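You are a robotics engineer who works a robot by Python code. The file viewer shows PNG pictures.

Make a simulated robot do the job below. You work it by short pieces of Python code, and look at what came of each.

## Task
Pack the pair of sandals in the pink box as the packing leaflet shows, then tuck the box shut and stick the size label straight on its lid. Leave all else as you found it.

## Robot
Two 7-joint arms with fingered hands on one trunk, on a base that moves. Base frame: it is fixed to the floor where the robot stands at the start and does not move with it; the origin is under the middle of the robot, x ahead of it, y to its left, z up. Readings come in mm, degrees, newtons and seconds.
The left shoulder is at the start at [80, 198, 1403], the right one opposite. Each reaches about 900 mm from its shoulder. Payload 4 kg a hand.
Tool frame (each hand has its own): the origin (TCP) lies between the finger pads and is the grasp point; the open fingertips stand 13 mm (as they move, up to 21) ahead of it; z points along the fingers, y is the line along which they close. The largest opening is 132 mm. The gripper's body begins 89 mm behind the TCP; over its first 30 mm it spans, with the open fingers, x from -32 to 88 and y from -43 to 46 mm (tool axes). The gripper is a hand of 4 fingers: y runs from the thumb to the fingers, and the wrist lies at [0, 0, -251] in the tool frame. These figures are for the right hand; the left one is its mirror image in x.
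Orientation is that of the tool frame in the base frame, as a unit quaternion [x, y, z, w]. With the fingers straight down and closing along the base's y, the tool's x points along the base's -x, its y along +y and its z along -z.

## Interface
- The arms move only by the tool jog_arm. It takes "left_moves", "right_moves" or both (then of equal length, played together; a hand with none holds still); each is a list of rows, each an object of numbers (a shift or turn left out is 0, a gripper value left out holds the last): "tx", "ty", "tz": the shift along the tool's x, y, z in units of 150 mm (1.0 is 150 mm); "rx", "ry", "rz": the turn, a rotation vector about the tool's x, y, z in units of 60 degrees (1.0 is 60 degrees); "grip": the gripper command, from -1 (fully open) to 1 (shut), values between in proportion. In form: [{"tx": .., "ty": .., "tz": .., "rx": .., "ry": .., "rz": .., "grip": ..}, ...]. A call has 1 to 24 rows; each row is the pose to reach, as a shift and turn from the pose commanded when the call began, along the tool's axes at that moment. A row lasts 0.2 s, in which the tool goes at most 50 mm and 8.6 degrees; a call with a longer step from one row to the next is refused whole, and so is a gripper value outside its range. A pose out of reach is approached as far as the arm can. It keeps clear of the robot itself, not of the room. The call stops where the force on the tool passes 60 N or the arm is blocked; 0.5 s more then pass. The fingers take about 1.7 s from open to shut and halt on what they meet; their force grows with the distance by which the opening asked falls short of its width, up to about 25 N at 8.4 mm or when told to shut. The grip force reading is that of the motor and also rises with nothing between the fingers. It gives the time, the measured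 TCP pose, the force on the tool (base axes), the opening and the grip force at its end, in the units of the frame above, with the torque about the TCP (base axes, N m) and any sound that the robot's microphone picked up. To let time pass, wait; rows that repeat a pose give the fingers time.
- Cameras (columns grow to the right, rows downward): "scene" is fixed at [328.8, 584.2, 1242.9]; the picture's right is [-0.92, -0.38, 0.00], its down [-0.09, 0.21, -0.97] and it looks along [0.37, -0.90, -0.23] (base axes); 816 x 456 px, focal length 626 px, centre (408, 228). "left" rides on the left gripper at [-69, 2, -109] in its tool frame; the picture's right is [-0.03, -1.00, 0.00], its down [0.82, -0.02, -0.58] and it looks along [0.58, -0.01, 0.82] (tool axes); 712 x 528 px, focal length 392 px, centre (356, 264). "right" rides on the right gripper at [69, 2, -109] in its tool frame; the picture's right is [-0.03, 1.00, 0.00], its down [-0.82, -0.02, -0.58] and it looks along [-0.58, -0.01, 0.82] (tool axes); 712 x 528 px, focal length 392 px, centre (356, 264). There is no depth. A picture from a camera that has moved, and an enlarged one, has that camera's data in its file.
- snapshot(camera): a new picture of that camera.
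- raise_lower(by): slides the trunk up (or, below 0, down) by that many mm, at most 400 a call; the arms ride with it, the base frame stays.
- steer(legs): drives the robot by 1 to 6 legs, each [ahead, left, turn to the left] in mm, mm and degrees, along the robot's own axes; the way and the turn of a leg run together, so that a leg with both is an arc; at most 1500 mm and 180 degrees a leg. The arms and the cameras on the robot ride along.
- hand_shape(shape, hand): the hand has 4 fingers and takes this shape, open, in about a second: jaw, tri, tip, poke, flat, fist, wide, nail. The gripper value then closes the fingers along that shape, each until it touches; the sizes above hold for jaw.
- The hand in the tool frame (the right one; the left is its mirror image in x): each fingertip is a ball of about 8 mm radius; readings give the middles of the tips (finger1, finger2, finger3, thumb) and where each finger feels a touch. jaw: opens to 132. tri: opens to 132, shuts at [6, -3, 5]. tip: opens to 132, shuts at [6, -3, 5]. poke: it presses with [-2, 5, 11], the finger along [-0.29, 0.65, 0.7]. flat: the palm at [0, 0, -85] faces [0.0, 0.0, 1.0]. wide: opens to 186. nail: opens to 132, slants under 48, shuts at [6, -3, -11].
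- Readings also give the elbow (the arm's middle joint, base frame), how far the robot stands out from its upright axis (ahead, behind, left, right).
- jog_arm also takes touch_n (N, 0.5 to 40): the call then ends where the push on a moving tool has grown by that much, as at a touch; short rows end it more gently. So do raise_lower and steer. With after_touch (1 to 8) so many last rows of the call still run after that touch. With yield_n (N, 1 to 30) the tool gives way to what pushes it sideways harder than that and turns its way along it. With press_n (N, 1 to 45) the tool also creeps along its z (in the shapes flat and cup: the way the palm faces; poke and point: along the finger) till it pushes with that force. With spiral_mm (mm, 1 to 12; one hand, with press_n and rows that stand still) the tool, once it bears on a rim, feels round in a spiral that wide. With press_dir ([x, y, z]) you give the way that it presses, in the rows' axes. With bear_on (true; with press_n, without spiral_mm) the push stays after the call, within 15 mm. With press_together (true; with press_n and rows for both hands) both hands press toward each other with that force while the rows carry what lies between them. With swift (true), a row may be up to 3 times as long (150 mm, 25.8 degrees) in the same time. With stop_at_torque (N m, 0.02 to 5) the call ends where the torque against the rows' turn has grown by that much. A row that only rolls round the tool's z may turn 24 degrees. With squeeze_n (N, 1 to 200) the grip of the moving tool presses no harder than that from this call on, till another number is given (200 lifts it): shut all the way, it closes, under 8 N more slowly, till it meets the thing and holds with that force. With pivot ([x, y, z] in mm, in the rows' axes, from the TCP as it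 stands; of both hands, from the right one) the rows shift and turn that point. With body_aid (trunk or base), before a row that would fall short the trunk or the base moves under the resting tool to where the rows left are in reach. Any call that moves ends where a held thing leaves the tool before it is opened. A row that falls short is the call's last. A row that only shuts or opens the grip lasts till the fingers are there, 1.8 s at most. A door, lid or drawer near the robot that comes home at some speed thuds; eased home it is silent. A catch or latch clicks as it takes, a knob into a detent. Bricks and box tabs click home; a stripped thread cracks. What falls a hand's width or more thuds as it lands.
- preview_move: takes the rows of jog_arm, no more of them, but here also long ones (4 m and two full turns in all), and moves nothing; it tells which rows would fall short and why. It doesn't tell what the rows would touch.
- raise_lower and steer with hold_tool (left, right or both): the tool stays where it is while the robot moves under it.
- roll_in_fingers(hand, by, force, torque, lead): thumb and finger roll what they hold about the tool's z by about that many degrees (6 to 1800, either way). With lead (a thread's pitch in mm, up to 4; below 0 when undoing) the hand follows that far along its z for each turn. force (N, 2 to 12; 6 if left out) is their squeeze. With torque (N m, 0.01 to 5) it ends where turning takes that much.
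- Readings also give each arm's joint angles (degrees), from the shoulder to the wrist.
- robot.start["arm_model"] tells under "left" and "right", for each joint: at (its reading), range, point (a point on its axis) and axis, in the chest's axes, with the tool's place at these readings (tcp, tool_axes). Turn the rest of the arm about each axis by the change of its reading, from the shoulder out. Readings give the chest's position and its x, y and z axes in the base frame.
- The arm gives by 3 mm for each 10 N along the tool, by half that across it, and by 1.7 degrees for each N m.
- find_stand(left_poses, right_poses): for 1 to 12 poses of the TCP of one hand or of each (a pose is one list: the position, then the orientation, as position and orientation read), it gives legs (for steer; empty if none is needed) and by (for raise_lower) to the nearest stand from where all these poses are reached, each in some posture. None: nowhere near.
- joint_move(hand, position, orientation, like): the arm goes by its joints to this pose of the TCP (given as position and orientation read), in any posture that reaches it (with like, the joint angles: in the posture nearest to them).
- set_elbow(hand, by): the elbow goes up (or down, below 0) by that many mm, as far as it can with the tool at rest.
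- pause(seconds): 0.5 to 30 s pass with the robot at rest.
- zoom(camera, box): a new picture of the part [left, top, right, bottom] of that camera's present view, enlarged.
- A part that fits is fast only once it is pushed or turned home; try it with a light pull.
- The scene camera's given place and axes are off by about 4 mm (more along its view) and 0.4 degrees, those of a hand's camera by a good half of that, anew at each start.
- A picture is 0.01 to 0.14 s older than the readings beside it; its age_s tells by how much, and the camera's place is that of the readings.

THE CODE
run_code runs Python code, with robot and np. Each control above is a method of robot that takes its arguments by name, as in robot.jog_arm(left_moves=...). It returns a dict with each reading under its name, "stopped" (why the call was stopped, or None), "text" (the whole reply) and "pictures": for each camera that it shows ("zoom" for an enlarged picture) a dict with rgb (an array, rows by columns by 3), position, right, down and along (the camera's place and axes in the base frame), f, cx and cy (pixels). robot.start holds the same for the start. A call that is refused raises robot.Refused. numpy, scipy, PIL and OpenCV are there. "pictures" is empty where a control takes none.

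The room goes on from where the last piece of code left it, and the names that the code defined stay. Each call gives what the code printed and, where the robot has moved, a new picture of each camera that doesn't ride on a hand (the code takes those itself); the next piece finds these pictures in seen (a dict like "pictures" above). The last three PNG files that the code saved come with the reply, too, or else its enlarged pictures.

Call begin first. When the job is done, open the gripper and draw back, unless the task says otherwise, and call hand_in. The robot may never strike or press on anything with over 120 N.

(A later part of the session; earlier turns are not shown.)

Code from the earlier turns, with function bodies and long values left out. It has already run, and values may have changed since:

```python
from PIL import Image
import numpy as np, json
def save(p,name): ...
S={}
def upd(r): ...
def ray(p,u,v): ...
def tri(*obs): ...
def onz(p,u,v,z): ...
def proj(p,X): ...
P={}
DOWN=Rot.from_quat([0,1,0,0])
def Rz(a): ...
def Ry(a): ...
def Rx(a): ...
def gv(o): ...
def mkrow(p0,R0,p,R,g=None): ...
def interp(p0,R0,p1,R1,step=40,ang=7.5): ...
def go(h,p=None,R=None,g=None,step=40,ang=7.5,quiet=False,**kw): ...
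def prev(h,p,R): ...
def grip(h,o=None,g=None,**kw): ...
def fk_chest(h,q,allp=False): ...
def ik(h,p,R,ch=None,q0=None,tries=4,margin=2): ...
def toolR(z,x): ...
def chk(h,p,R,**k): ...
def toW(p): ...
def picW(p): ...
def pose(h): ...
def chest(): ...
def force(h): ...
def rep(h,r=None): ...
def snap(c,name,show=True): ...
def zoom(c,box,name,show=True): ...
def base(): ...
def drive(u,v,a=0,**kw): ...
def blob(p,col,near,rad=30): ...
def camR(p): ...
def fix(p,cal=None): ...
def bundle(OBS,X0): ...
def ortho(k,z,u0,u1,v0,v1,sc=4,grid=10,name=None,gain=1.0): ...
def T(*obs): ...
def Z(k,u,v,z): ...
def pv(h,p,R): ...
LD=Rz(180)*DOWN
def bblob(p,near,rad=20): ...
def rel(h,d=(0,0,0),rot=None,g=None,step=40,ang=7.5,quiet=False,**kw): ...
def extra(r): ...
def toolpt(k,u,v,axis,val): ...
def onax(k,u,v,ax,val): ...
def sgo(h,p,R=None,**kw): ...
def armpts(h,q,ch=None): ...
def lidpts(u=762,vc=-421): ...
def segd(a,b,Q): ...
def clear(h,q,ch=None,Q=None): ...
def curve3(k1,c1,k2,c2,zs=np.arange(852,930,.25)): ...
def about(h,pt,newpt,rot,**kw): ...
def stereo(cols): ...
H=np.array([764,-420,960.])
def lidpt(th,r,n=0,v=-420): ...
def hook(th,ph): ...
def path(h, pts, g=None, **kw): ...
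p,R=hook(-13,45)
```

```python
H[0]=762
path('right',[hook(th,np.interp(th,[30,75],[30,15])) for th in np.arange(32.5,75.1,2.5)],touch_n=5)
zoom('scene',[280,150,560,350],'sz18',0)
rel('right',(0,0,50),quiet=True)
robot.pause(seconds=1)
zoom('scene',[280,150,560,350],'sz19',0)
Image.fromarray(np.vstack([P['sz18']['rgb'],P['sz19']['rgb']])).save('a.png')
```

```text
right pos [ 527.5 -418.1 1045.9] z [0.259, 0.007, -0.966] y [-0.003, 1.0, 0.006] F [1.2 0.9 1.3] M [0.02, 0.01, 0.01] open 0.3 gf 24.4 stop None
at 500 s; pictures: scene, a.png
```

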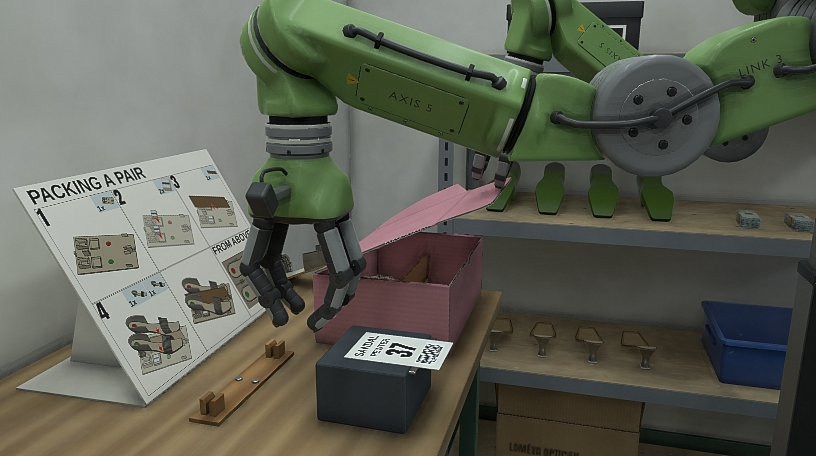

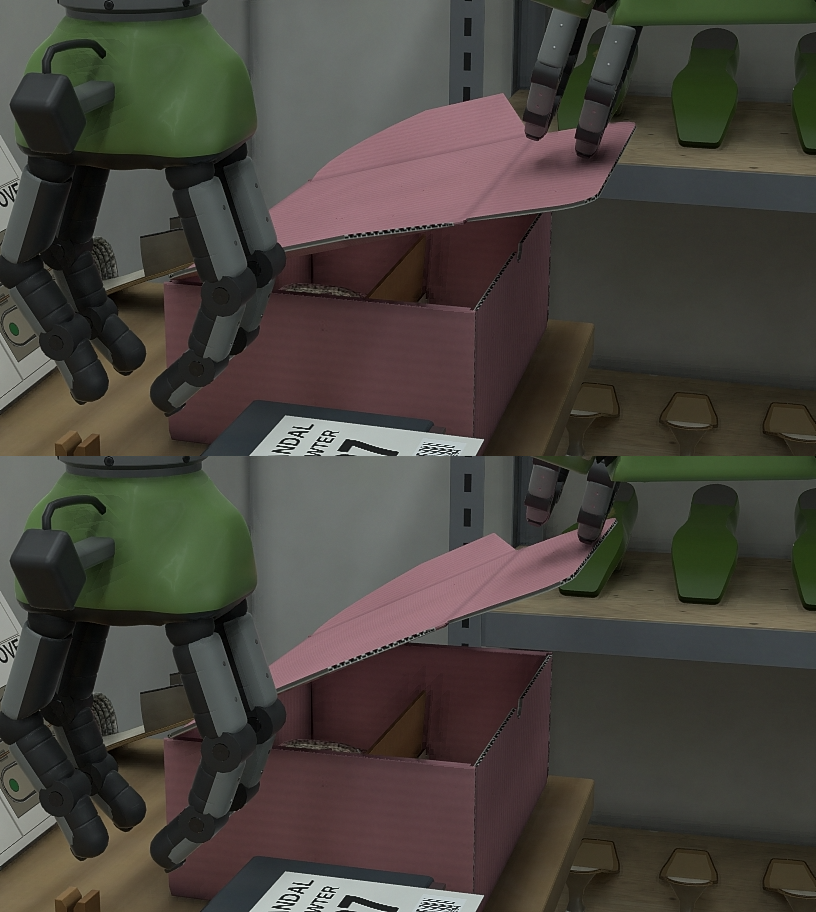

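```python
ims=[]
for th in(55,40,25):
    p,R=hook(th,np.interp(th,[30,75],[30,15]));go('right',p,R,step=10,quiet=True);robot.pause(seconds=0.7)
    ims.append(zoom('scene',[280,40,560,300],'sz18',0)['rgb'][:,150:])
Image.fromarray(np.hstack(ims)).save('a.png')
```

```text
at 507 s; pictures: scene, a.png
```

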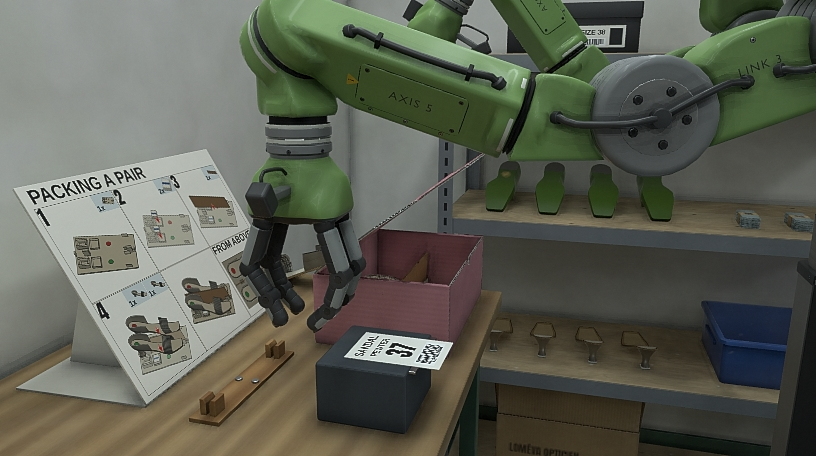

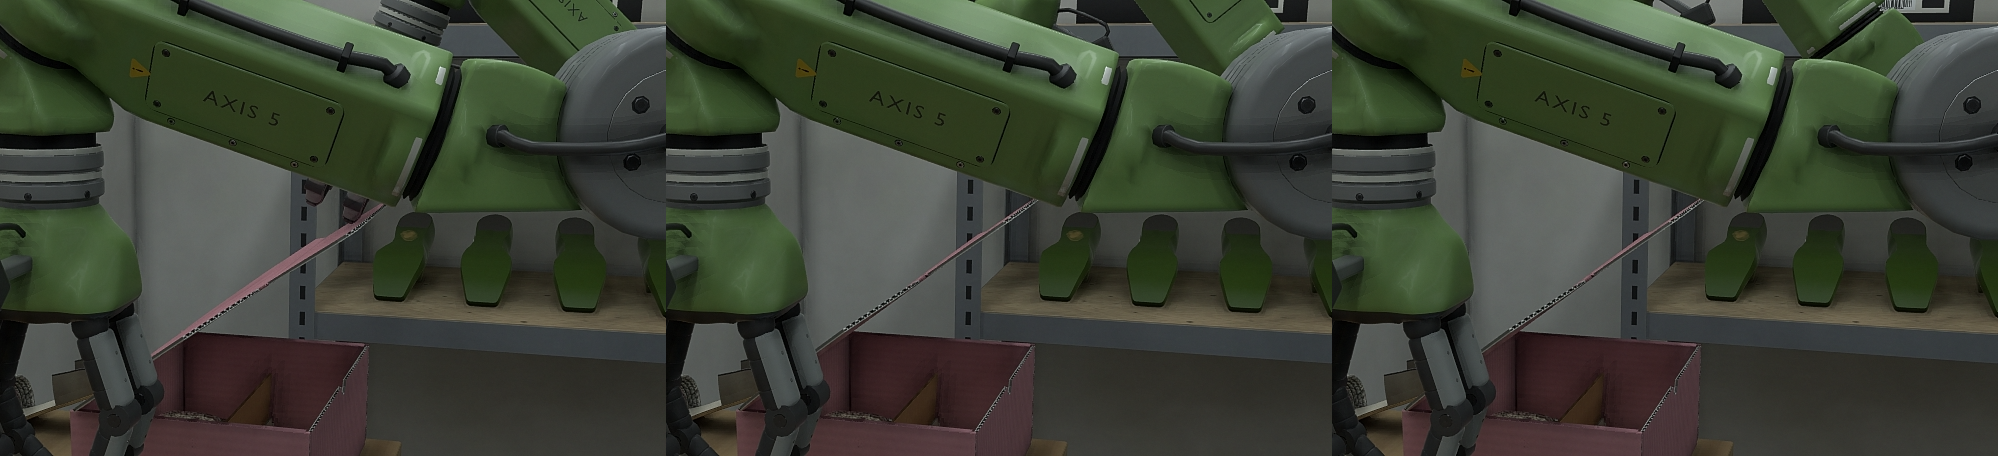

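```python
def hk(th): return hook(th,np.interp(th,[30,75],[30,15]))
go('right',*hk(48),quiet=True)
path('right',[hk(th) for th in np.arange(50,86.1,3)],touch_n=6)
zoom('scene',[280,150,560,350],'sz18',0)
path('right',[hk(th) for th in np.arange(80,44,-5)])
robot.pause(seconds=0.7)
zoom('scene',[280,150,560,350],'sz19',0)
Image.fromarray(np.vstack([P['sz18']['rgb'],P['sz19']['rgb']])).save('a.png')
```

```text
right pos [ 517.3 -419.7  997.9] z [0.262, -0.003, -0.965] y [-0.002, 1.0, -0.004] F [0.5 0.  1. ] M [0.04, 0.02, 0.02] open 0.3 gf 25.4 stop None
right pos [ 600.5 -421.8 1161.6] z [0.417, 0.004, -0.909] y [0.001, 1.0, 0.005] F [ 0.2 -0.3 -0.1] M [-0.04, -0.03, 0.0] open 0.3 gf 24.9 stop None
at 521 s; pictures: scene, a.png
```

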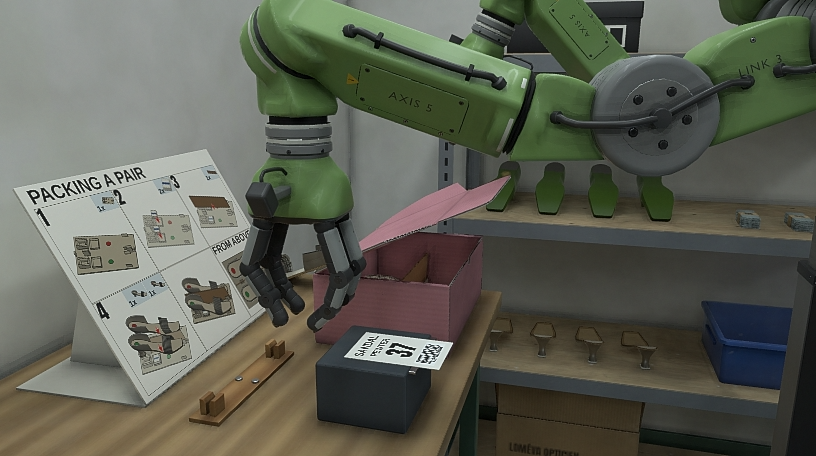

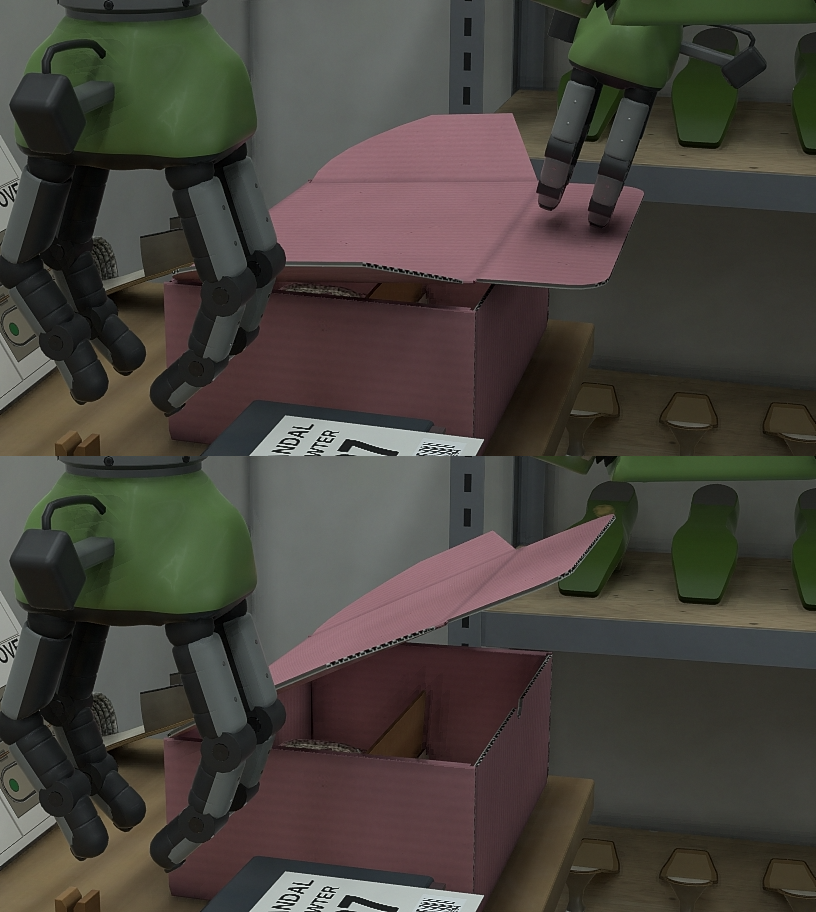

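```python
sgo('right',[570,-640,1130],Ry(-15)*DOWN,quiet=True)
drive(245,-380,0)
rep('left');rep('right')
sgo('left',[780,-130,1110],Rz(-30)*LD,quiet=True)
sgo('left',[800,-400,1120],Rz(-10)*LD,quiet=True,g=gv(110))
sgo('left',[840,-500,1080],LD)
snap('left','l60');print(S['left_joint angles'],toW(S['left_elbow']))
```

```text
base [ 249.8 -377.7    0. ] None
left pos [ 724.4 -123.  1026.4] z [0.0, 0.0, -1.0] y [-1.0, 0.001, 0.0] F [ 0.2 -0.2 -1.1] M [0.02, 0.02, 0.03] open 19.8 gf 0.0 stop None
right pos [ 650.8 -778.1 1129.6] z [0.262, -0.002, -0.965] y [0.004, 1.0, -0.001] F [-0.1  0.2 -0.1] M [0.03, 0.02, -0.02] open 0.3 gf 25.0 stop None
left pos [ 841.4 -497.2 1080.7] z [-0.004, 0.006, -1.0] y [-0.003, -1.0, -0.006] F [-0.1  1.2  0.2] M [0.02, 0.05, 0.02] open 107.4 gf 0.0 stop None
[-31.4, 47.7, 24.3, 30.7, 133.4, 129.1, 74.8] [ 579.7 -338.9 1298. ]
at 531 s; pictures: scene, l60.png
```

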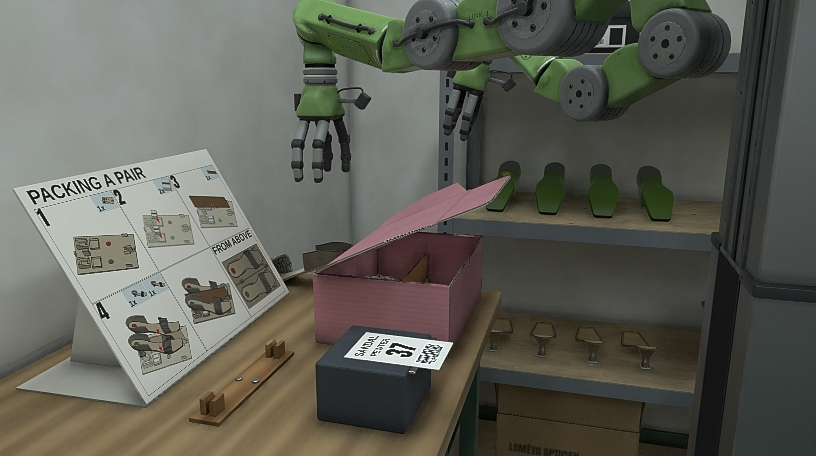

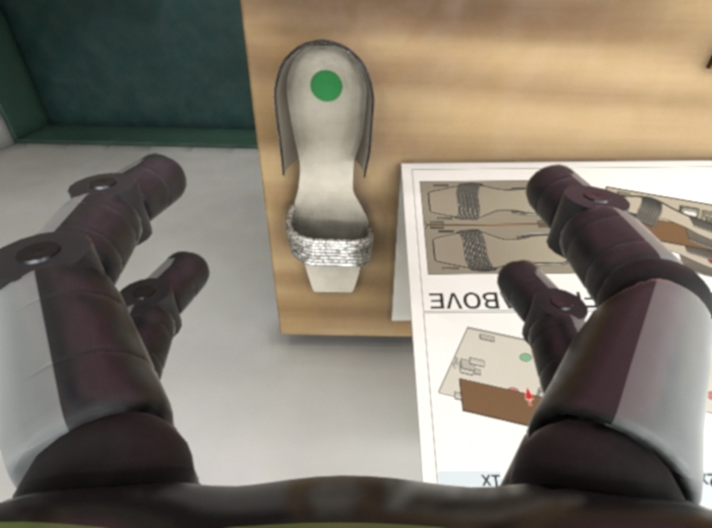

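```python
b=blob(P['l60'],'green',np.array([326,86]));zoom('scene',[265,225,375,290],'sz20')
print('dot',Z('l60',*b[0],906),'frontR',Z('l60',284,176,917),'frontL',Z('l60',366,177,917),'toe',Z('l60',315,291,857.7),Z('l60',353,292,857.7))
print('left rim',[Z('l60',u,v,z) for u,v,z in[(370,148,922),(372,118,927),(372,95,928)]])
Rw=Rz(-3)*Rx(-8)*Ry(4)*LD
c,C=chest()
for dz in(0,-50,-100):
    e,q=chk('left',[845,-495,920],Rw,ch=(c+[0,0,dz],C),tries=1);print(armpts('left',q,(c+[0,0,dz],C))[2:5].round())
```

```text
dot [ 825.3 -521.2  906. ] frontR [ 885.4 -552.8  917. ] frontL [ 884.7 -492.6  917. ] toe [1041.9 -540.6  857.7] [1042.4 -499.2  857.7]
left rim [array([ 861.4, -490.8,  922. ]), array([ 839.9, -490.7,  927. ]), array([ 825.7, -491.4,  928. ])]
left [ 845 -495  920] err 7.6 [-27.3  63.3 -12.1  25.4 162.   90.1  85.7]
[[ 462. -254. 1355.]
 [ 598. -325. 1277.]
 [ 674. -365. 1219.]]
left [ 845 -495  920] err 0.0 [-27.1  56.    3.7  25.2 156.9 102.8  81.2]
[[ 453. -248. 1286.]
 [ 597. -323. 1232.]
 [ 681. -366. 1187.]]
left [ 845 -495  920] err 0.0 [-27.1  50.2  14.1  30.  150.3 116.   76.1]
[[ 443. -243. 1223.]
 [ 592. -320. 1182.]
 [ 680. -366. 1153.]]
at 531 s; pictures: sz20.png
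```

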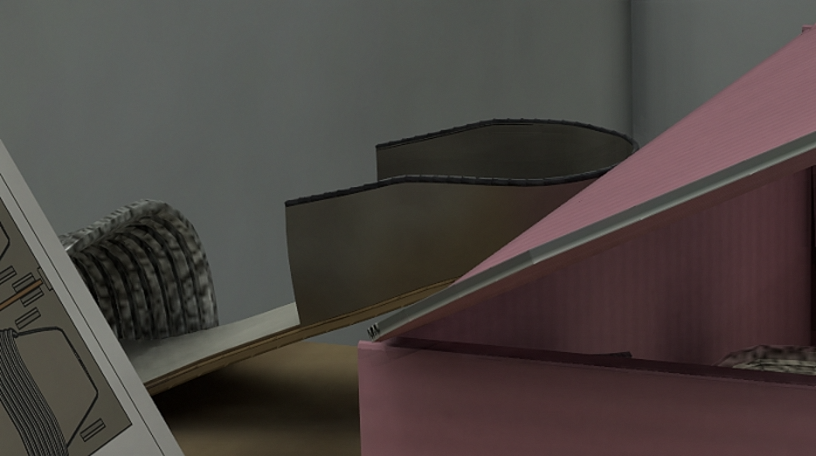

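```python
grip('left',26)
r=upd(robot.raise_lower(by=-70));extra(r);rep('right')
Rw=Rz(-1.7)*Rx(-8)*Ry(4)*LD
zt=Rw.apply([0,0,1]);tg=np.array([848.6,-491.8,914.5])-5*zt
print(pv('left',tg,Rw))
sgo('left',tg-60*zt,Rw,quiet=True)
sgo('left',tg-28*zt,Rw,step=10,touch_n=3)
snap('left','l61');zoom('scene',[265,205,375,290],'sz20')
```

```text
left pos [ 842.7 -499.6 1080. ] z [-0.002, 0.006, -1.0] y [-0.005, -1.0, -0.006] F [-0.3  0.3  0.1] M [0.01, -0.01, 0.0] open 26.6 gf 0.0 stop None
right pos [ 652.1 -777.7 1059.9] z [0.264, -0.002, -0.965] y [0.006, 1.0, -0.001] F [ 0.3 -1.5  0.3] M [0.02, 0.01, 0.0] open 0.3 gf 24.8 stop None
every row is in reach
left pos [ 852.1 -489.4  945.9] z [-0.072, -0.137, -0.988] y [-0.028, -0.99, 0.139] F [ 0.2 -0.8  0. ] M [-0.03, 0.0, 0.02] open 26.6 gf 0.0 stop None
at 539 s; pictures: scene, l61.png, sz20.png
```

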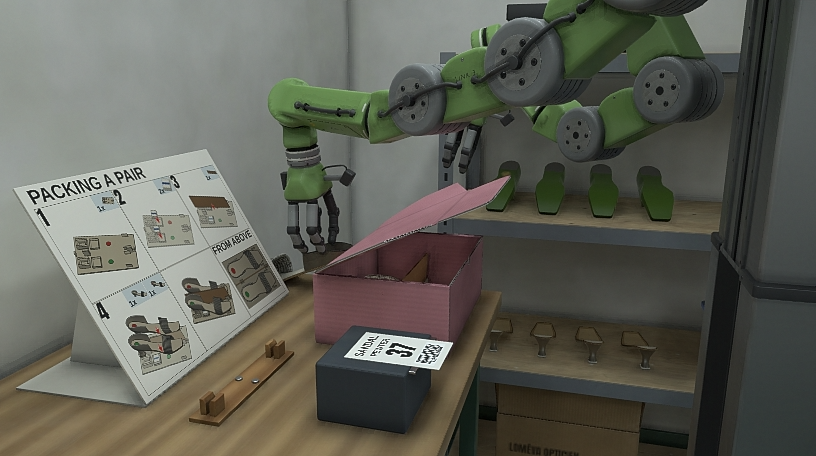

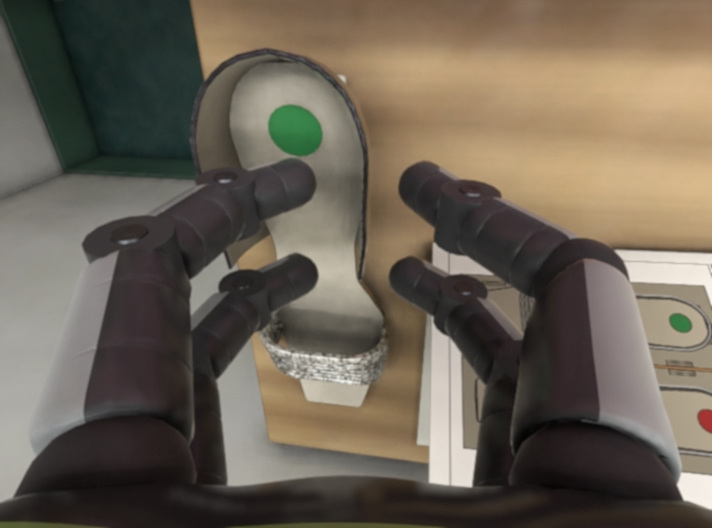

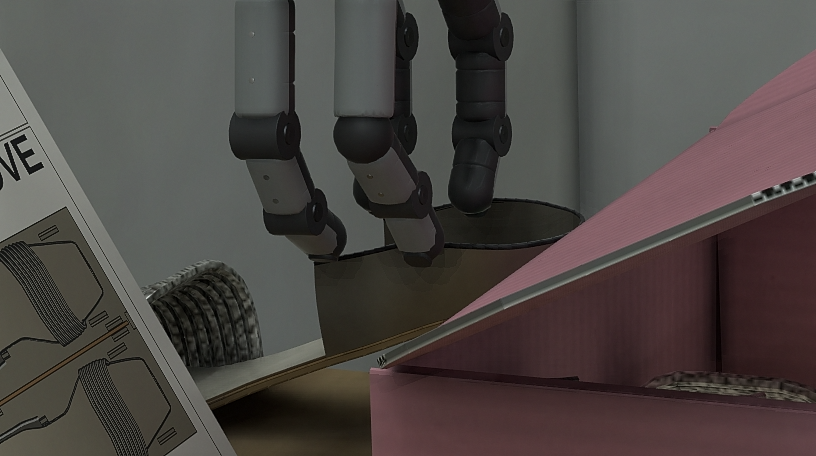

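```python
rel('left',zt*26.5+np.array([0,1.5,0]),step=4,touch_n=2.5)
grip('left',10)
grip('left',g=1.0);print(S['left_fingertips'])
snap('left','l62',0)
rel('left',(0,0,20),step=4)
snap('left','l63',0)
Image.fromarray(np.hstack([P['l62']['rgb'],P['l63']['rgb']])).save('a.png')
```

```text
left pos [ 849.8 -491.3  921.4] z [-0.072, -0.137, -0.988] y [-0.028, -0.99, 0.139] F [-0.1  0.7  0.1] M [0.01, 0.02, 0.01] open 26.6 gf 0.0 stop None
left pos [ 849.9 -491.   921.2] z [-0.072, -0.137, -0.988] y [-0.028, -0.99, 0.139] F [-0.2 -0.2 -0.9] M [-0.01, 0.01, 0.03] open 10.7 gf 0.0 stop None
   > left_touch: [[-17.8, 0.4, 5.1], [18.2, 0.4, 5.9], [18.4, -2.4, 5.8], -]
left pos [ 849.7 -491.3  921.7] z [-0.07, -0.137, -0.988] y [-0.026, -0.99, 0.139] F [1.4 0.8 0.5] M [-0.01, 0.01, 0.04] open 0.4 gf 17.6 stop None
[[-17.0, 7.9, 5.8], [18.0, 8.6, 4.9], [18.8, -7.4, 5.7], [-18.9, -10.0, 4.6]]
   > left_touch: [[-17.5, 1.0, 4.1], [17.4, 2.9, 4.1], [18.0, -2.4, 5.2], [-18.7, -1.3, 4.5]]
left pos [ 850.  -490.2  939.5] z [-0.076, -0.136, -0.988] y [-0.025, -0.99, 0.139] F [-0.3 -0.2 -1.7] M [0.08, 0.1, 0.02] open 1.4 gf 24.9 stop None
at 545 s; pictures: scene, a.png
```

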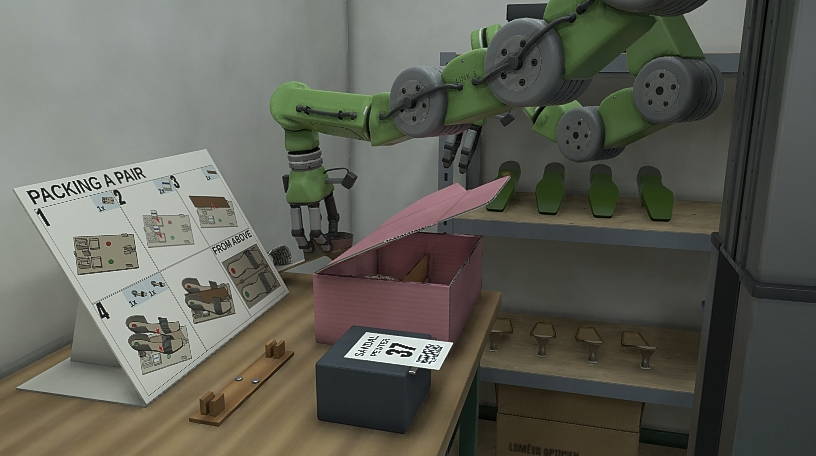

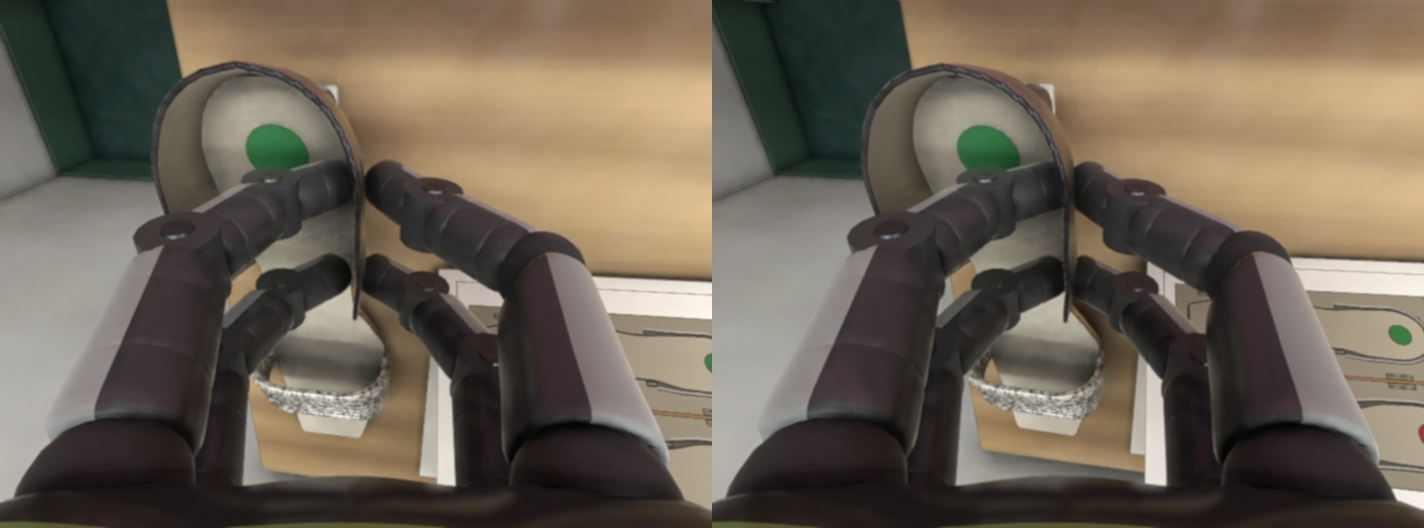

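```python
t,R=pose('left');Rrel=Rz(-0.3)*R
rel('left',(0,-5,80),step=20,quiet=True)
r=upd(robot.raise_lower(by=70));extra(r)
Rb=Rz(-90)*Ry(1.5)*Rx(-3)*Rrel
sgo('left',[835,-490,1095],Rb,quiet=True,ang=5)
sgo('left',[830,-150,1090],Rb,step=25,quiet=True)
sgo('left',[790,20,1070],Rb,step=25)
snap('left','l64')
```

```text
> left_touch: [[-18.0, 0.9, 4.6], [17.2, 1.7, 4.4], [17.5, -1.7, 4.6], [-18.0, -0.9, 4.6]]
   > right hand out of reach, approached as far as the arm can: row 1
   > left_touch: [[-18.6, 1.0, 3.8], [17.9, 1.2, 4.7], [17.9, -2.2, 4.5], [-18.4, -2.0, 4.5]]
left pos [ 789.2   22.5 1066.7] z [-0.188, 0.101, -0.977] y [-0.981, 0.029, 0.192] F [ 0.9  0.1 -1.5] M [0.09, -0.07, -0.01] open 1.3 gf 24.9 stop None
at 558 s; pictures: scene, l64.png
```

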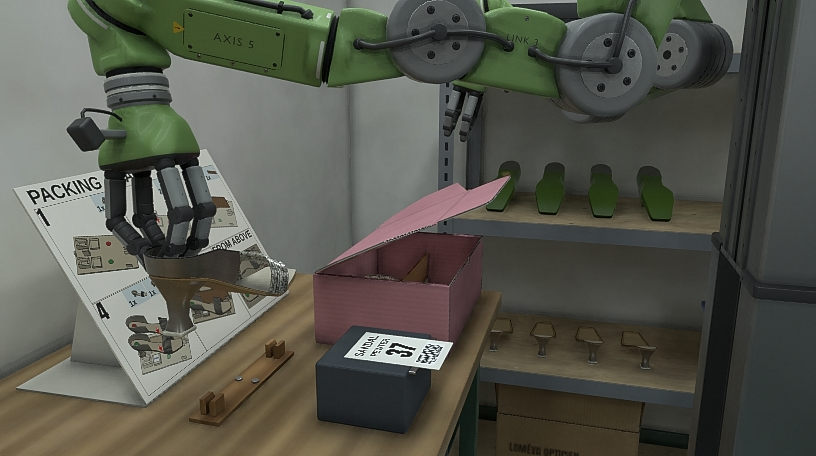

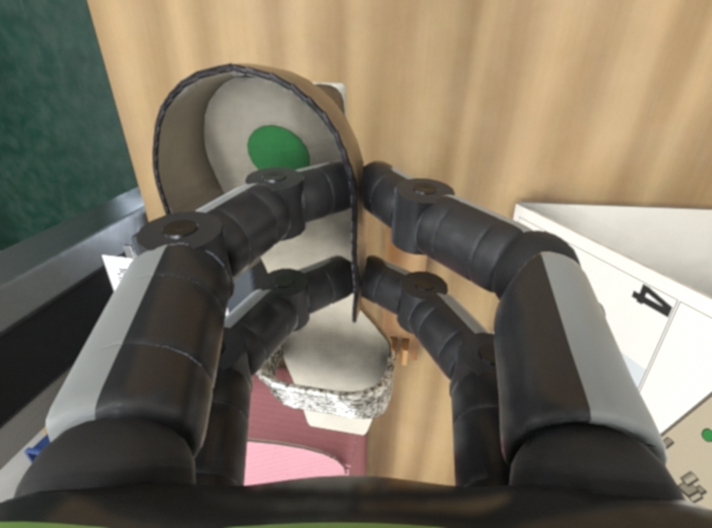

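```python
def under(th,ph,r=240):
    R=Ry(-ph)*DOWN
    return lidpt(th,r,-9.5)-R.apply([-18,0,5]),R
c,C=chest();print(c,S['right_joint angles'])
for bu in(100,30):
    ch=(np.array([bu+3,-300,c[2]]),C);q=S['right_joint angles']
    for th,ph in[(72,62),(64,60),(45,55),(20,50),(0,50),(-22,50)]:
        p,R=under(th,ph);e,q=chk('right',p,R,q0=q,tries=2,ch=ch)
```

```text
[ 249.8 -379.1 1411.4] [37.5, -36.1, 92.4, 71.3, 125.3, 153.6, -7.1]
right [ 517.9 -420.  1011.6] err 0.0 [-34.3 -57.8  37.3 113.  121.6  52.1 128.9]
right [ 528.8 -420.  1043.6] err 0.0 [-31.1 -59.4  43.8 115.1 128.8  57.6 116.4]
right [ 571.2 -420.  1111.1] err 0.0 [-23.1 -56.1  60.8 111.4 137.9  76.4  91.2]
right [ 655.6 -420.  1171.7] err 0.0 [-15.7 -37.   76.2  89.8 139.   96.   73.1]
right [ 737.1 -420.  1189.4] err 0.0 [-12.3 -16.6  73.1  72.5 141.9  95.3  70.8]
right [ 827.7 -420.  1175.5] err 0.0 [-10.    5.   60.6  56.1 147.3  85.8  73.8]
right [ 517.9 -420.  1011.6] err 0.0 [-23.1 -48.3  42.6 102.6 136.2  47.9 113.2]
right [ 528.8 -420.  1043.6] err 0.0 [-21.5 -48.6  48.6 103.6 140.1  56.2 103.3]
right [ 571.2 -420.  1111.1] err 0.0 [-17.3 -42.1  62.9  97.6 143.   77.   84.8]
right [ 655.6 -420.  1171.7] err 0.0 [-12.7 -19.6  70.7  76.5 142.2  93.8  72. ]
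right [ 737.1 -420.  1189.4] err 0.0 [-10.4   1.3  63.4  60.7 145.3  90.5  71.8]
right [ 827.7 -420.  1175.5] err 0.0 [ -8.7  24.2  47.   44.4 150.9  78.   76.3]
at 558 s; pictures: none, as the robot has not moved
```

```python
sgo('left',[850,40,1070],Rb,step=25,quiet=True)
drive(50,-330,0)
rep('left');rep('right')
p,R=under(73,62)
print(pv('right',[460,-560,1030],Ry(-50)*DOWN))
sgo('right',[460,-620,1030],Ry(-50)*DOWN,quiet=True)
sgo('right',[455,-420,1005],R,quiet=True)
sgo('right',p,R,step=15,touch_n=3)
zoom('scene',[380,130,640,330],'sz18')
```

```text
> left_touch: [[-17.6, 0.7, 3.9], [18.2, 1.0, 4.3], [17.9, -2.4, 4.4], [-19.3, -2.0, 3.4]]
base [  49.2 -334.1   -0.5] None
left pos [ 650.8   86.  1070.6] z [-0.186, 0.107, -0.977] y [-0.981, 0.026, 0.19] F [ 0.1  0.3 -2.7] M [0.13, -0.07, -0.01] open 1.3 gf 25.5 stop None
right pos [ 451.3 -728.5 1128. ] z [0.264, -0.002, -0.965] y [0.006, 1.0, -0.001] F [-0.   0.6 -0.1] M [0.02, 0.02, -0.03] open 0.3 gf 25.1 stop None
right hand would fall short: row 1 (row 1: joint 4, 5 at its end (1 is at the shoulder); short by 32.0 mm and 6.0 degrees; the last pose is in reach with the trunk moved by -100.0 mm; with body_aid the robot looks for a place from which the rows are in reach)
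NOT MOVED right hand would fall short: row 1 (row 1: joint 4, 5 at its end (1 is at the shoulder); short by 37.0 mm and 9.0 degrees; the last pose is in reach with the trunk moved by -50.0 mm; with body_aid the robot looks for a place from which the rows are in reach)
Traceback (most recent call last):
  File "code124", line 7, in <module>
    sgo('right',[460,-620,1030],Ry(-50)*DOWN,quiet=True)
    ~~~^^^^^^^^^^^^^^^^^^^^^^^^^^^^^^^^^^^^^^^^^^^^^^^^^
  File "code44", line 5, in sgo
    if 'short' in t: print('NOT MOVED',t);raise RuntimeError('reach')
                                          ^^^^^^^^^^^^^^^^^^^^^^^^^^^
RuntimeError: reach
at 561 s; pictures: scene
```

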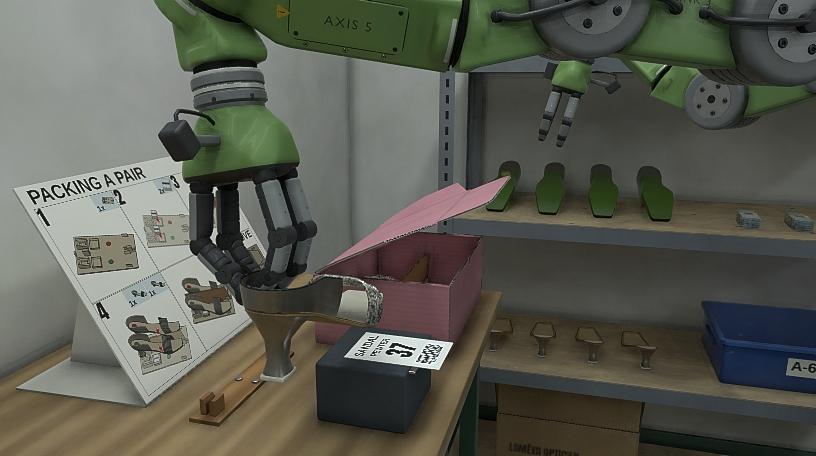

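```python
def under(th,ph):
    R=Ry(-ph)*DOWN
    if th>=ph:return lidpt(th,278,-1.5)-R.apply([-26,0,-16]),R
    return lidpt(th,257,-9.5)-R.apply([-18,0,5]),R
p,R=under(72,42);print(p)
sgo('right',[440,-600,1090],Ry(-30)*DOWN,quiet=True)
print(pv('right',[450,-420,1020],R),pv('right',p,R))
sgo('right',[450,-420,1020],R,quiet=True)
sgo('right',p,R,step=15,touch_n=3)
zoom('scene',[380,130,640,330],'sz18')
```

```text
[ 488.5 -420.  1015.2]
   > left_touch: [[-17.6, 1.1, 4.3], [18.6, 0.6, 4.3], [18.4, -1.4, 5.3], [-17.6, -1.5, 3.6]]
   > stopped in row 3 (right hand): the arm was blocked (arm near the robot's body); the commanded pose is now the measured one
right pos [ 450.3 -690.1 1113.2] z [0.341, -0.008, -0.94] y [0.01, 1.0, -0.005] F [-0.2  0.1  0.3] M [0.0, 0.03, 0.03] open 0.3 gf 25.2 stop stopped in row 3 (right hand): the arm was blocked (arm near the robot's body); the commanded pose is now the measured one
every row is in reach every row is in reach
   > left_touch: [[-17.9, 0.9, 3.7], [18.0, 0.1, 4.1], [19.0, -2.6, 5.4], [-19.3, -1.4, 3.9]]
   > stopped in row 4 (right hand): the arm was blocked (arm near the robot's body); the commanded pose is now the measured one
right pos [ 448.1 -628.5 1092.9] z [0.422, -0.016, -0.907] y [0.015, 1.0, -0.01] F [ 0.3 -1.1 -0.3] M [0.0, 0.01, -0.04] open 0.3 gf 24.6 stop stopped in row 4 (right hand): the arm was blocked (arm near the robot's body); the commanded pose is now the measured one
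   > left_touch: [[-18.1, 1.5, 3.9], [17.6, 1.0, 4.8], [18.1, -2.5, 4.3], [-19.3, -2.2, 3.6]]
   > stopped in row 5 (right hand): the arm was blocked (arm near the robot's body); the commanded pose is now the measured one
right pos [ 457.9 -574.3 1071.5] z [0.491, -0.013, -0.871] y [0.017, 1.0, -0.006] F [0.3 0.2 0.3] M [0.02, -0.0, 0.01] open 0.3 gf 25.0 stop stopped in row 5 (right hand): the arm was blocked (arm near the robot's body); the commanded pose is now the measured one
at 567 s; pictures: scene, sz18.png
```

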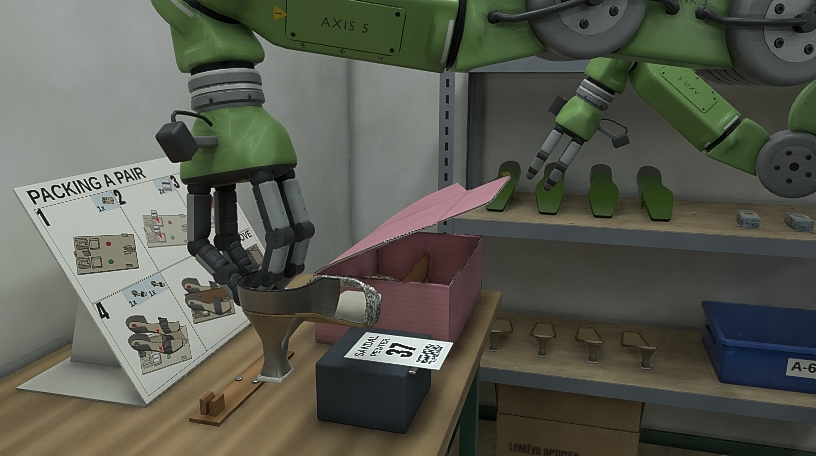

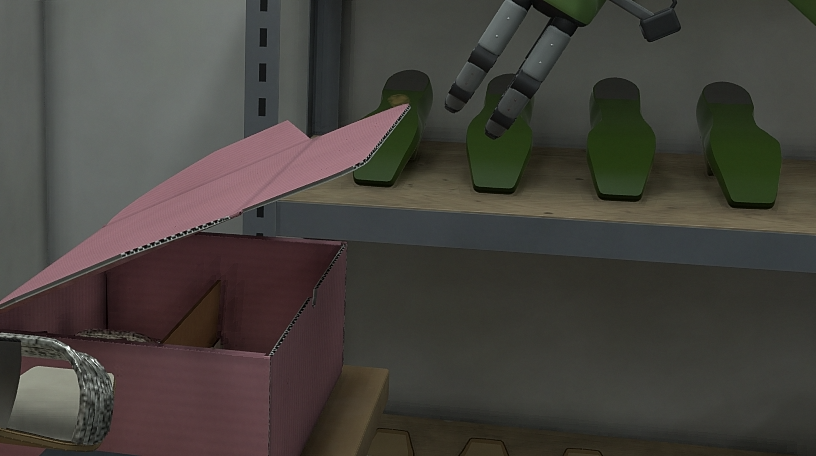

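```python
def sgo(h,p,R=None,**kw):
    R=pose(h)[1] if R is None else R
    t=pv(h,p,R)
    if 'short' in t: print('NOT MOVED',t);raise RuntimeError('reach')
    r=go(h,p,R,**kw)
    if r['stopped'] and ('touch_n' not in kw or 'blocked' in r['stopped']): raise RuntimeError('stopped')
    return r
print(S['right_joint angles'])
sgo('right',[460,-470,1060],quiet=True,step=20);print(S['right_joint angles'])
p,R=under(72,42)
sgo('right',[455,-420,1020],R,quiet=True,step=20);print(S['right_joint angles'])
sgo('right',p,R,step=15,touch_n=3)
zoom('scene',[380,130,640,330],'sz18')
```

```text
[11.2, -40.9, 50.7, 121.1, 140.0, 127.1, 36.3]
   > left_touch: [[-16.8, 0.4, 3.6], [17.6, 1.3, 4.6], [18.5, -1.8, 5.2], [-19.8, -2.1, 4.2]]
   > stopped in row 1 (right hand): the arm was blocked (arm near the robot's body); the commanded pose is now the measured one
right pos [ 458.  -574.6 1071.6] z [0.491, -0.013, -0.871] y [0.017, 1.0, -0.006] F [1.2 0.3 0.7] M [0.0, 0.0, 0.0] open 0.3 gf 24.9 stop stopped in row 1 (right hand): the arm was blocked (arm near the robot's body); the commanded pose is now the measured one
Traceback (most recent call last):
  File "code126", line 10, in <module>
    sgo('right',[460,-470,1060],quiet=True,step=20);print(S['right_joint angles'])
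    ~~~^^^^^^^^^^^^^^^^^^^^^^^^^^^^^^^^^^^^^^^^^^^^
  File "code126", line 7, in sgo
    if r['stopped'] and ('touch_n' not in kw or 'blocked' in r['stopped']): raise RuntimeError('stopped')
                                                                            ^^^^^^^^^^^^^^^^^^^^^^^^^^^^^
RuntimeError: stopped
at 567 s; pictures: scene
```

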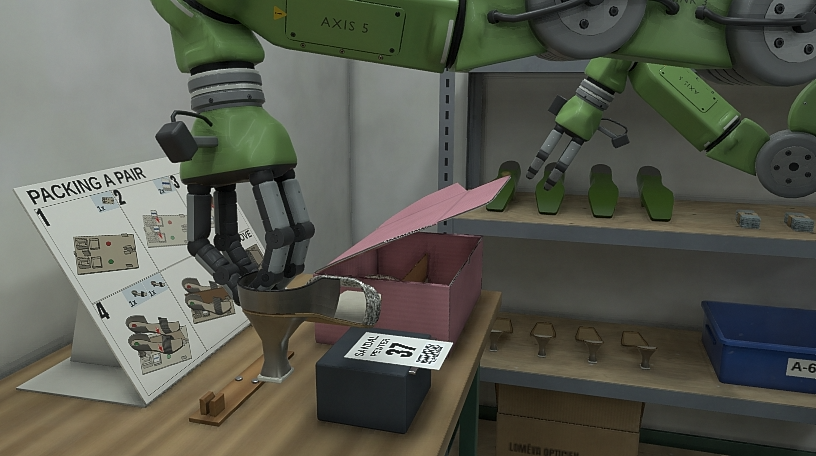

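```python
print(toW(S['right_elbow']))
r=upd(robot.set_elbow(hand='right',by=-30));extra(r);print(S['right_joint angles'],toW(S['right_elbow']));rep('right')
```

```text
[  84.  -521.8 1119.5]
   > left_touch: [[-17.7, 0.6, 4.0], [17.9, 0.9, 3.8], [17.7, -2.1, 4.6], [-18.5, -1.9, 3.9]]
[11.3, -40.9, 50.7, 121.1, 140.0, 127.2, 36.3] [  84.  -521.8 1119.5]
right pos [ 458.  -574.6 1071.6] z [0.491, -0.013, -0.871] y [0.017, 1.0, -0.006] F [-0.5  0.7  1.2] M [0.02, -0.0, 0.01] open 0.3 gf 25.2 stop None
at 568 s; pictures: scene
```

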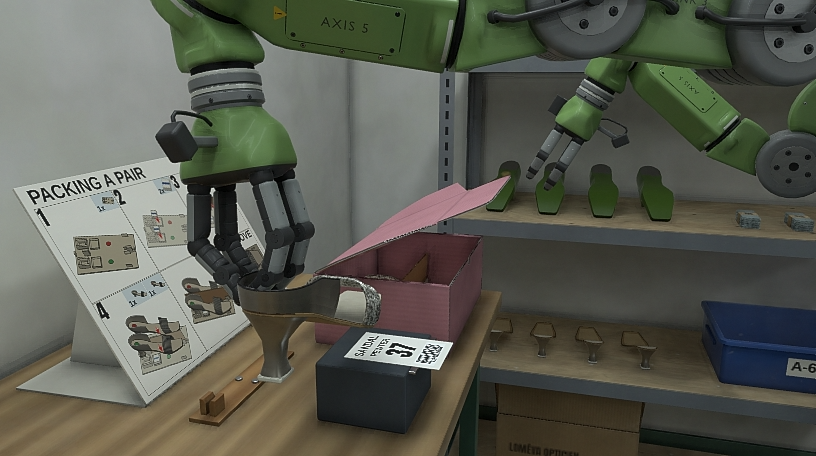

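```python
p0,R0=pose('right')
for d,ph in[((10,0,0),15),((0,0,0),10)]:print(pv('right',p0+d,Ry(-ph)*DOWN))
sgo('right',p0+[10,0,0],Ry(-10)*DOWN,quiet=True,ang=4);print(S['right_joint angles'],toW(S['right_elbow']))
c,C=chest()
for bu,bv in((50,-330),(-20,-300),(-60,-300)):
    ch=(np.array([bu+3,bv,c[2]]),C);q=S['right_joint angles']
    for th,ph in[(72,42),(30,42),(-22,45)]:
        p,R=under(th,ph);e,q=ik('right',p,R,q0=q,tries=1,ch=ch);print(bu,th,round(e),q,armpts('right',q,ch)[3]-ch[0])
```

```text
every row is in reach
every row is in reach
[8.5, -40.1, 80.5, 85.3, 115.1, 155.7, 15.3] [ 152.6 -535.5 1173.9]
50 72 0 [-30.  -34.1  30.2 120.9 131.7  95.1  87.9] [  16.5 -232.5 -308.7]
50 30 0 [-19.6 -12.3  56.1  96.8 123.9 124.   59. ] [ 177.3 -163.2 -260.6]
50 -22 0 [-12.   34.8  30.6  58.9 142.8  95.6  70.9] [ 335.2 -145.  -175.8]
-20 72 0 [-17.1 -35.6  49.5  99.6 143.2  86.6  80.8] [  55.3 -204.6 -290.8]
-20 30 0 [-12.   -7.4  64.3  75.6 136.3 111.   62.5] [ 213.  -170.2 -228.1]
-20 -22 0 [ -7.8  51.5  24.   36.  151.9  78.9  75.2] [ 377.7 -158.6 -112.4]
-60 72 0 [-14.9 -28.3  50.   91.7 144.8  86.1  79. ] [  92.3 -194.1 -290.4]
-60 30 0 [-10.9   1.9  59.6  68.6 138.8 107.2  63.9] [ 244.4 -167.  -216.7]
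-60 -22 0 [ -7.4  73.8   2.5  23.8 156.4  64.9  80.7] [ 408.  -157.4  -52.1]
at 570 s; pictures: scene
```

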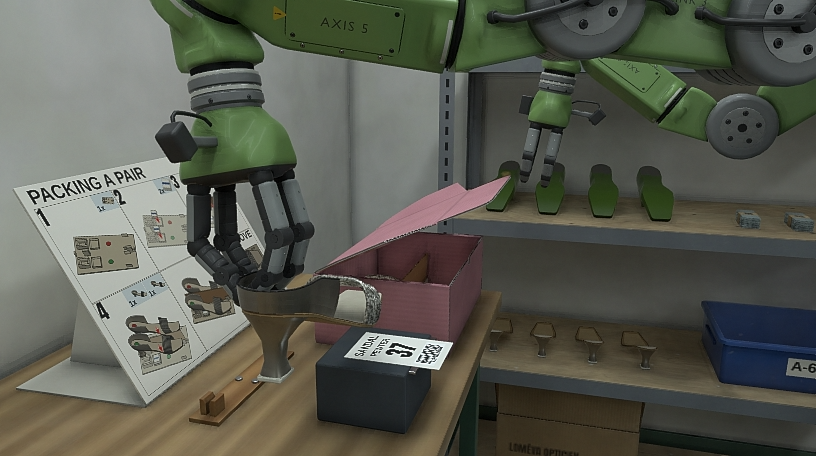

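```python
sgo('left',[690,60,1070],Rb,quiet=True)
drive(-30,-290,0)
sgo('right',[440,-470,1050],Ry(-15)*DOWN,quiet=True,step=25)
p,R=under(72,42)
sgo('right',[460,-420,1020],R,quiet=True,step=20,ang=5);print(S['right_joint angles'])
sgo('right',p,R,step=15,touch_n=3)
zoom('scene',[380,130,640,330],'sz18')
```

```text
> left_touch: [[-17.7, -0.4, 4.0], [19.1, 0.6, 3.7], [18.4, -1.8, 5.4], [-17.6, -2.2, 5.0]]
base [ -35.1 -284.2   -0.3] None
[-15.0, -30.7, 35.2, 113.6, 142.6, 91.6, 76.0]
   > left_touch: [[-18.5, 1.0, 4.3], [17.9, 0.8, 4.3], [18.5, -2.0, 5.2], [-19.3, -1.9, 5.8]]
right pos [ 489.  -420.8 1014.6] z [0.67, 0.003, -0.742] y [-0.008, 1.0, -0.003] F [-0.5 -0.1 -0.6] M [-0.02, -0.01, -0.02] open 0.3 gf 25.3 stop None
at 579 s; pictures: scene, sz18.png
```

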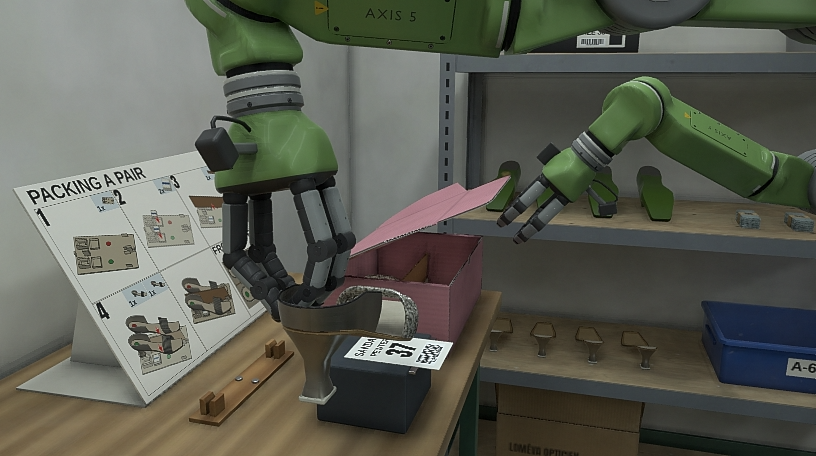

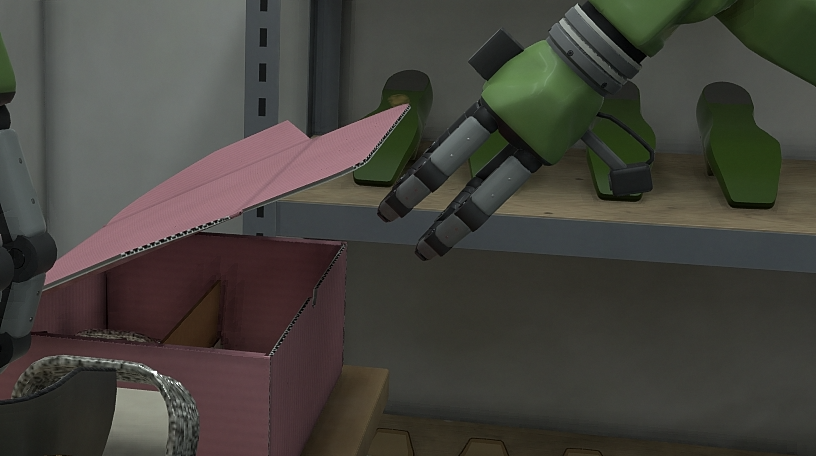

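```python
def under(th,ph):
    R=Ry(-ph)*DOWN
    if th>=ph:return lidpt(th,278,-1.5)-R.apply([-26,0,-23]),R
    return lidpt(th,250,-9.5)-R.apply([-18,0,5]),R
path('right',[under(th,42) for th in np.arange(70,24,-3)],touch_n=5)
zoom('scene',[280,40,620,300],'sz18')
```

```text
> left_touch: [[-18.1, 1.5, 4.0], [18.6, 0.9, 3.5], [18.2, -1.8, 4.3], [-18.1, -2.4, 5.0]]
   > left_touch: [[-17.3, 1.1, 3.6], [18.0, 1.2, 4.6], [18.1, -2.7, 5.5], [-18.0, -2.1, 4.9]]
right pos [ 631.4 -417.6 1174.6] z [0.666, -0.002, -0.746] y [0.002, 1.0, -0.001] F [-0.6 -0.8  0.3] M [-0.02, 0.0, 0.01] open 0.3 gf 25.3 stop None
at 588 s; pictures: scene, sz18.png
```

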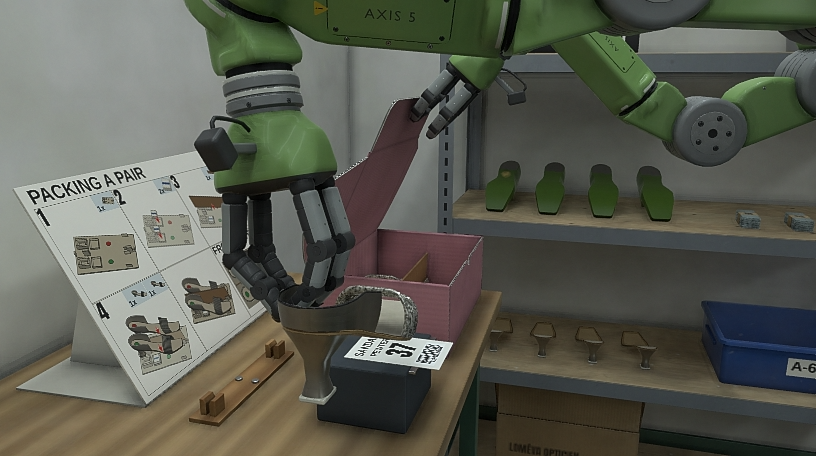

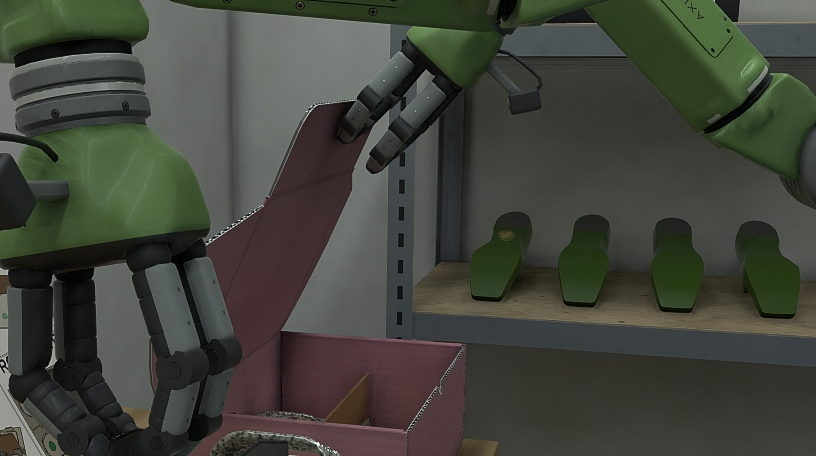

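```python
path('right',[under(th,np.interp(th,[-20,22],[55,42])) for th in np.arange(22,-20.1,-3)],touch_n=5)
zoom('scene',[220,40,560,350],'sz18',0)
path('right',[under(th,np.interp(th,[-20,22],[55,42])) for th in np.arange(-10,21,10)])
robot.pause(seconds=0.7)
zoom('scene',[220,40,560,350],'sz19',0)
Image.fromarray(np.vstack([P['sz18']['rgb'],P['sz19']['rgb']])).save('a.png');snap('right','r16')
```

```text
> left_touch: [[-17.8, 0.8, 3.6], [17.9, 1.0, 4.4], [18.1, -1.6, 4.5], [-19.0, -1.7, 5.8]]
   > left_touch: [[-18.2, 1.1, 3.8], [17.9, 0.3, 3.8], [17.5, -1.8, 5.1], [-17.7, -1.9, 5.3]]
right pos [ 825.9 -419.  1185.2] z [0.818, 0.003, -0.575] y [-0.003, 1.0, 0.001] F [ 0.2  0.7 -0.4] M [0.01, -0.03, -0.01] open 0.3 gf 24.9 stop None
   > left_touch: [[-18.1, 0.4, 4.1], [18.1, 0.4, 4.0], [17.1, -2.2, 5.1], [-17.3, -2.0, 4.2]]
right pos [ 649.4 -419.4 1182.9] z [0.681, -0.004, -0.733] y [0.001, 1.0, -0.005] F [ 0.3  0.2 -0.6] M [0.03, 0.01, 0.01] open 0.3 gf 25.2 stop None
at 602 s; pictures: scene, a.png, r16.png
```

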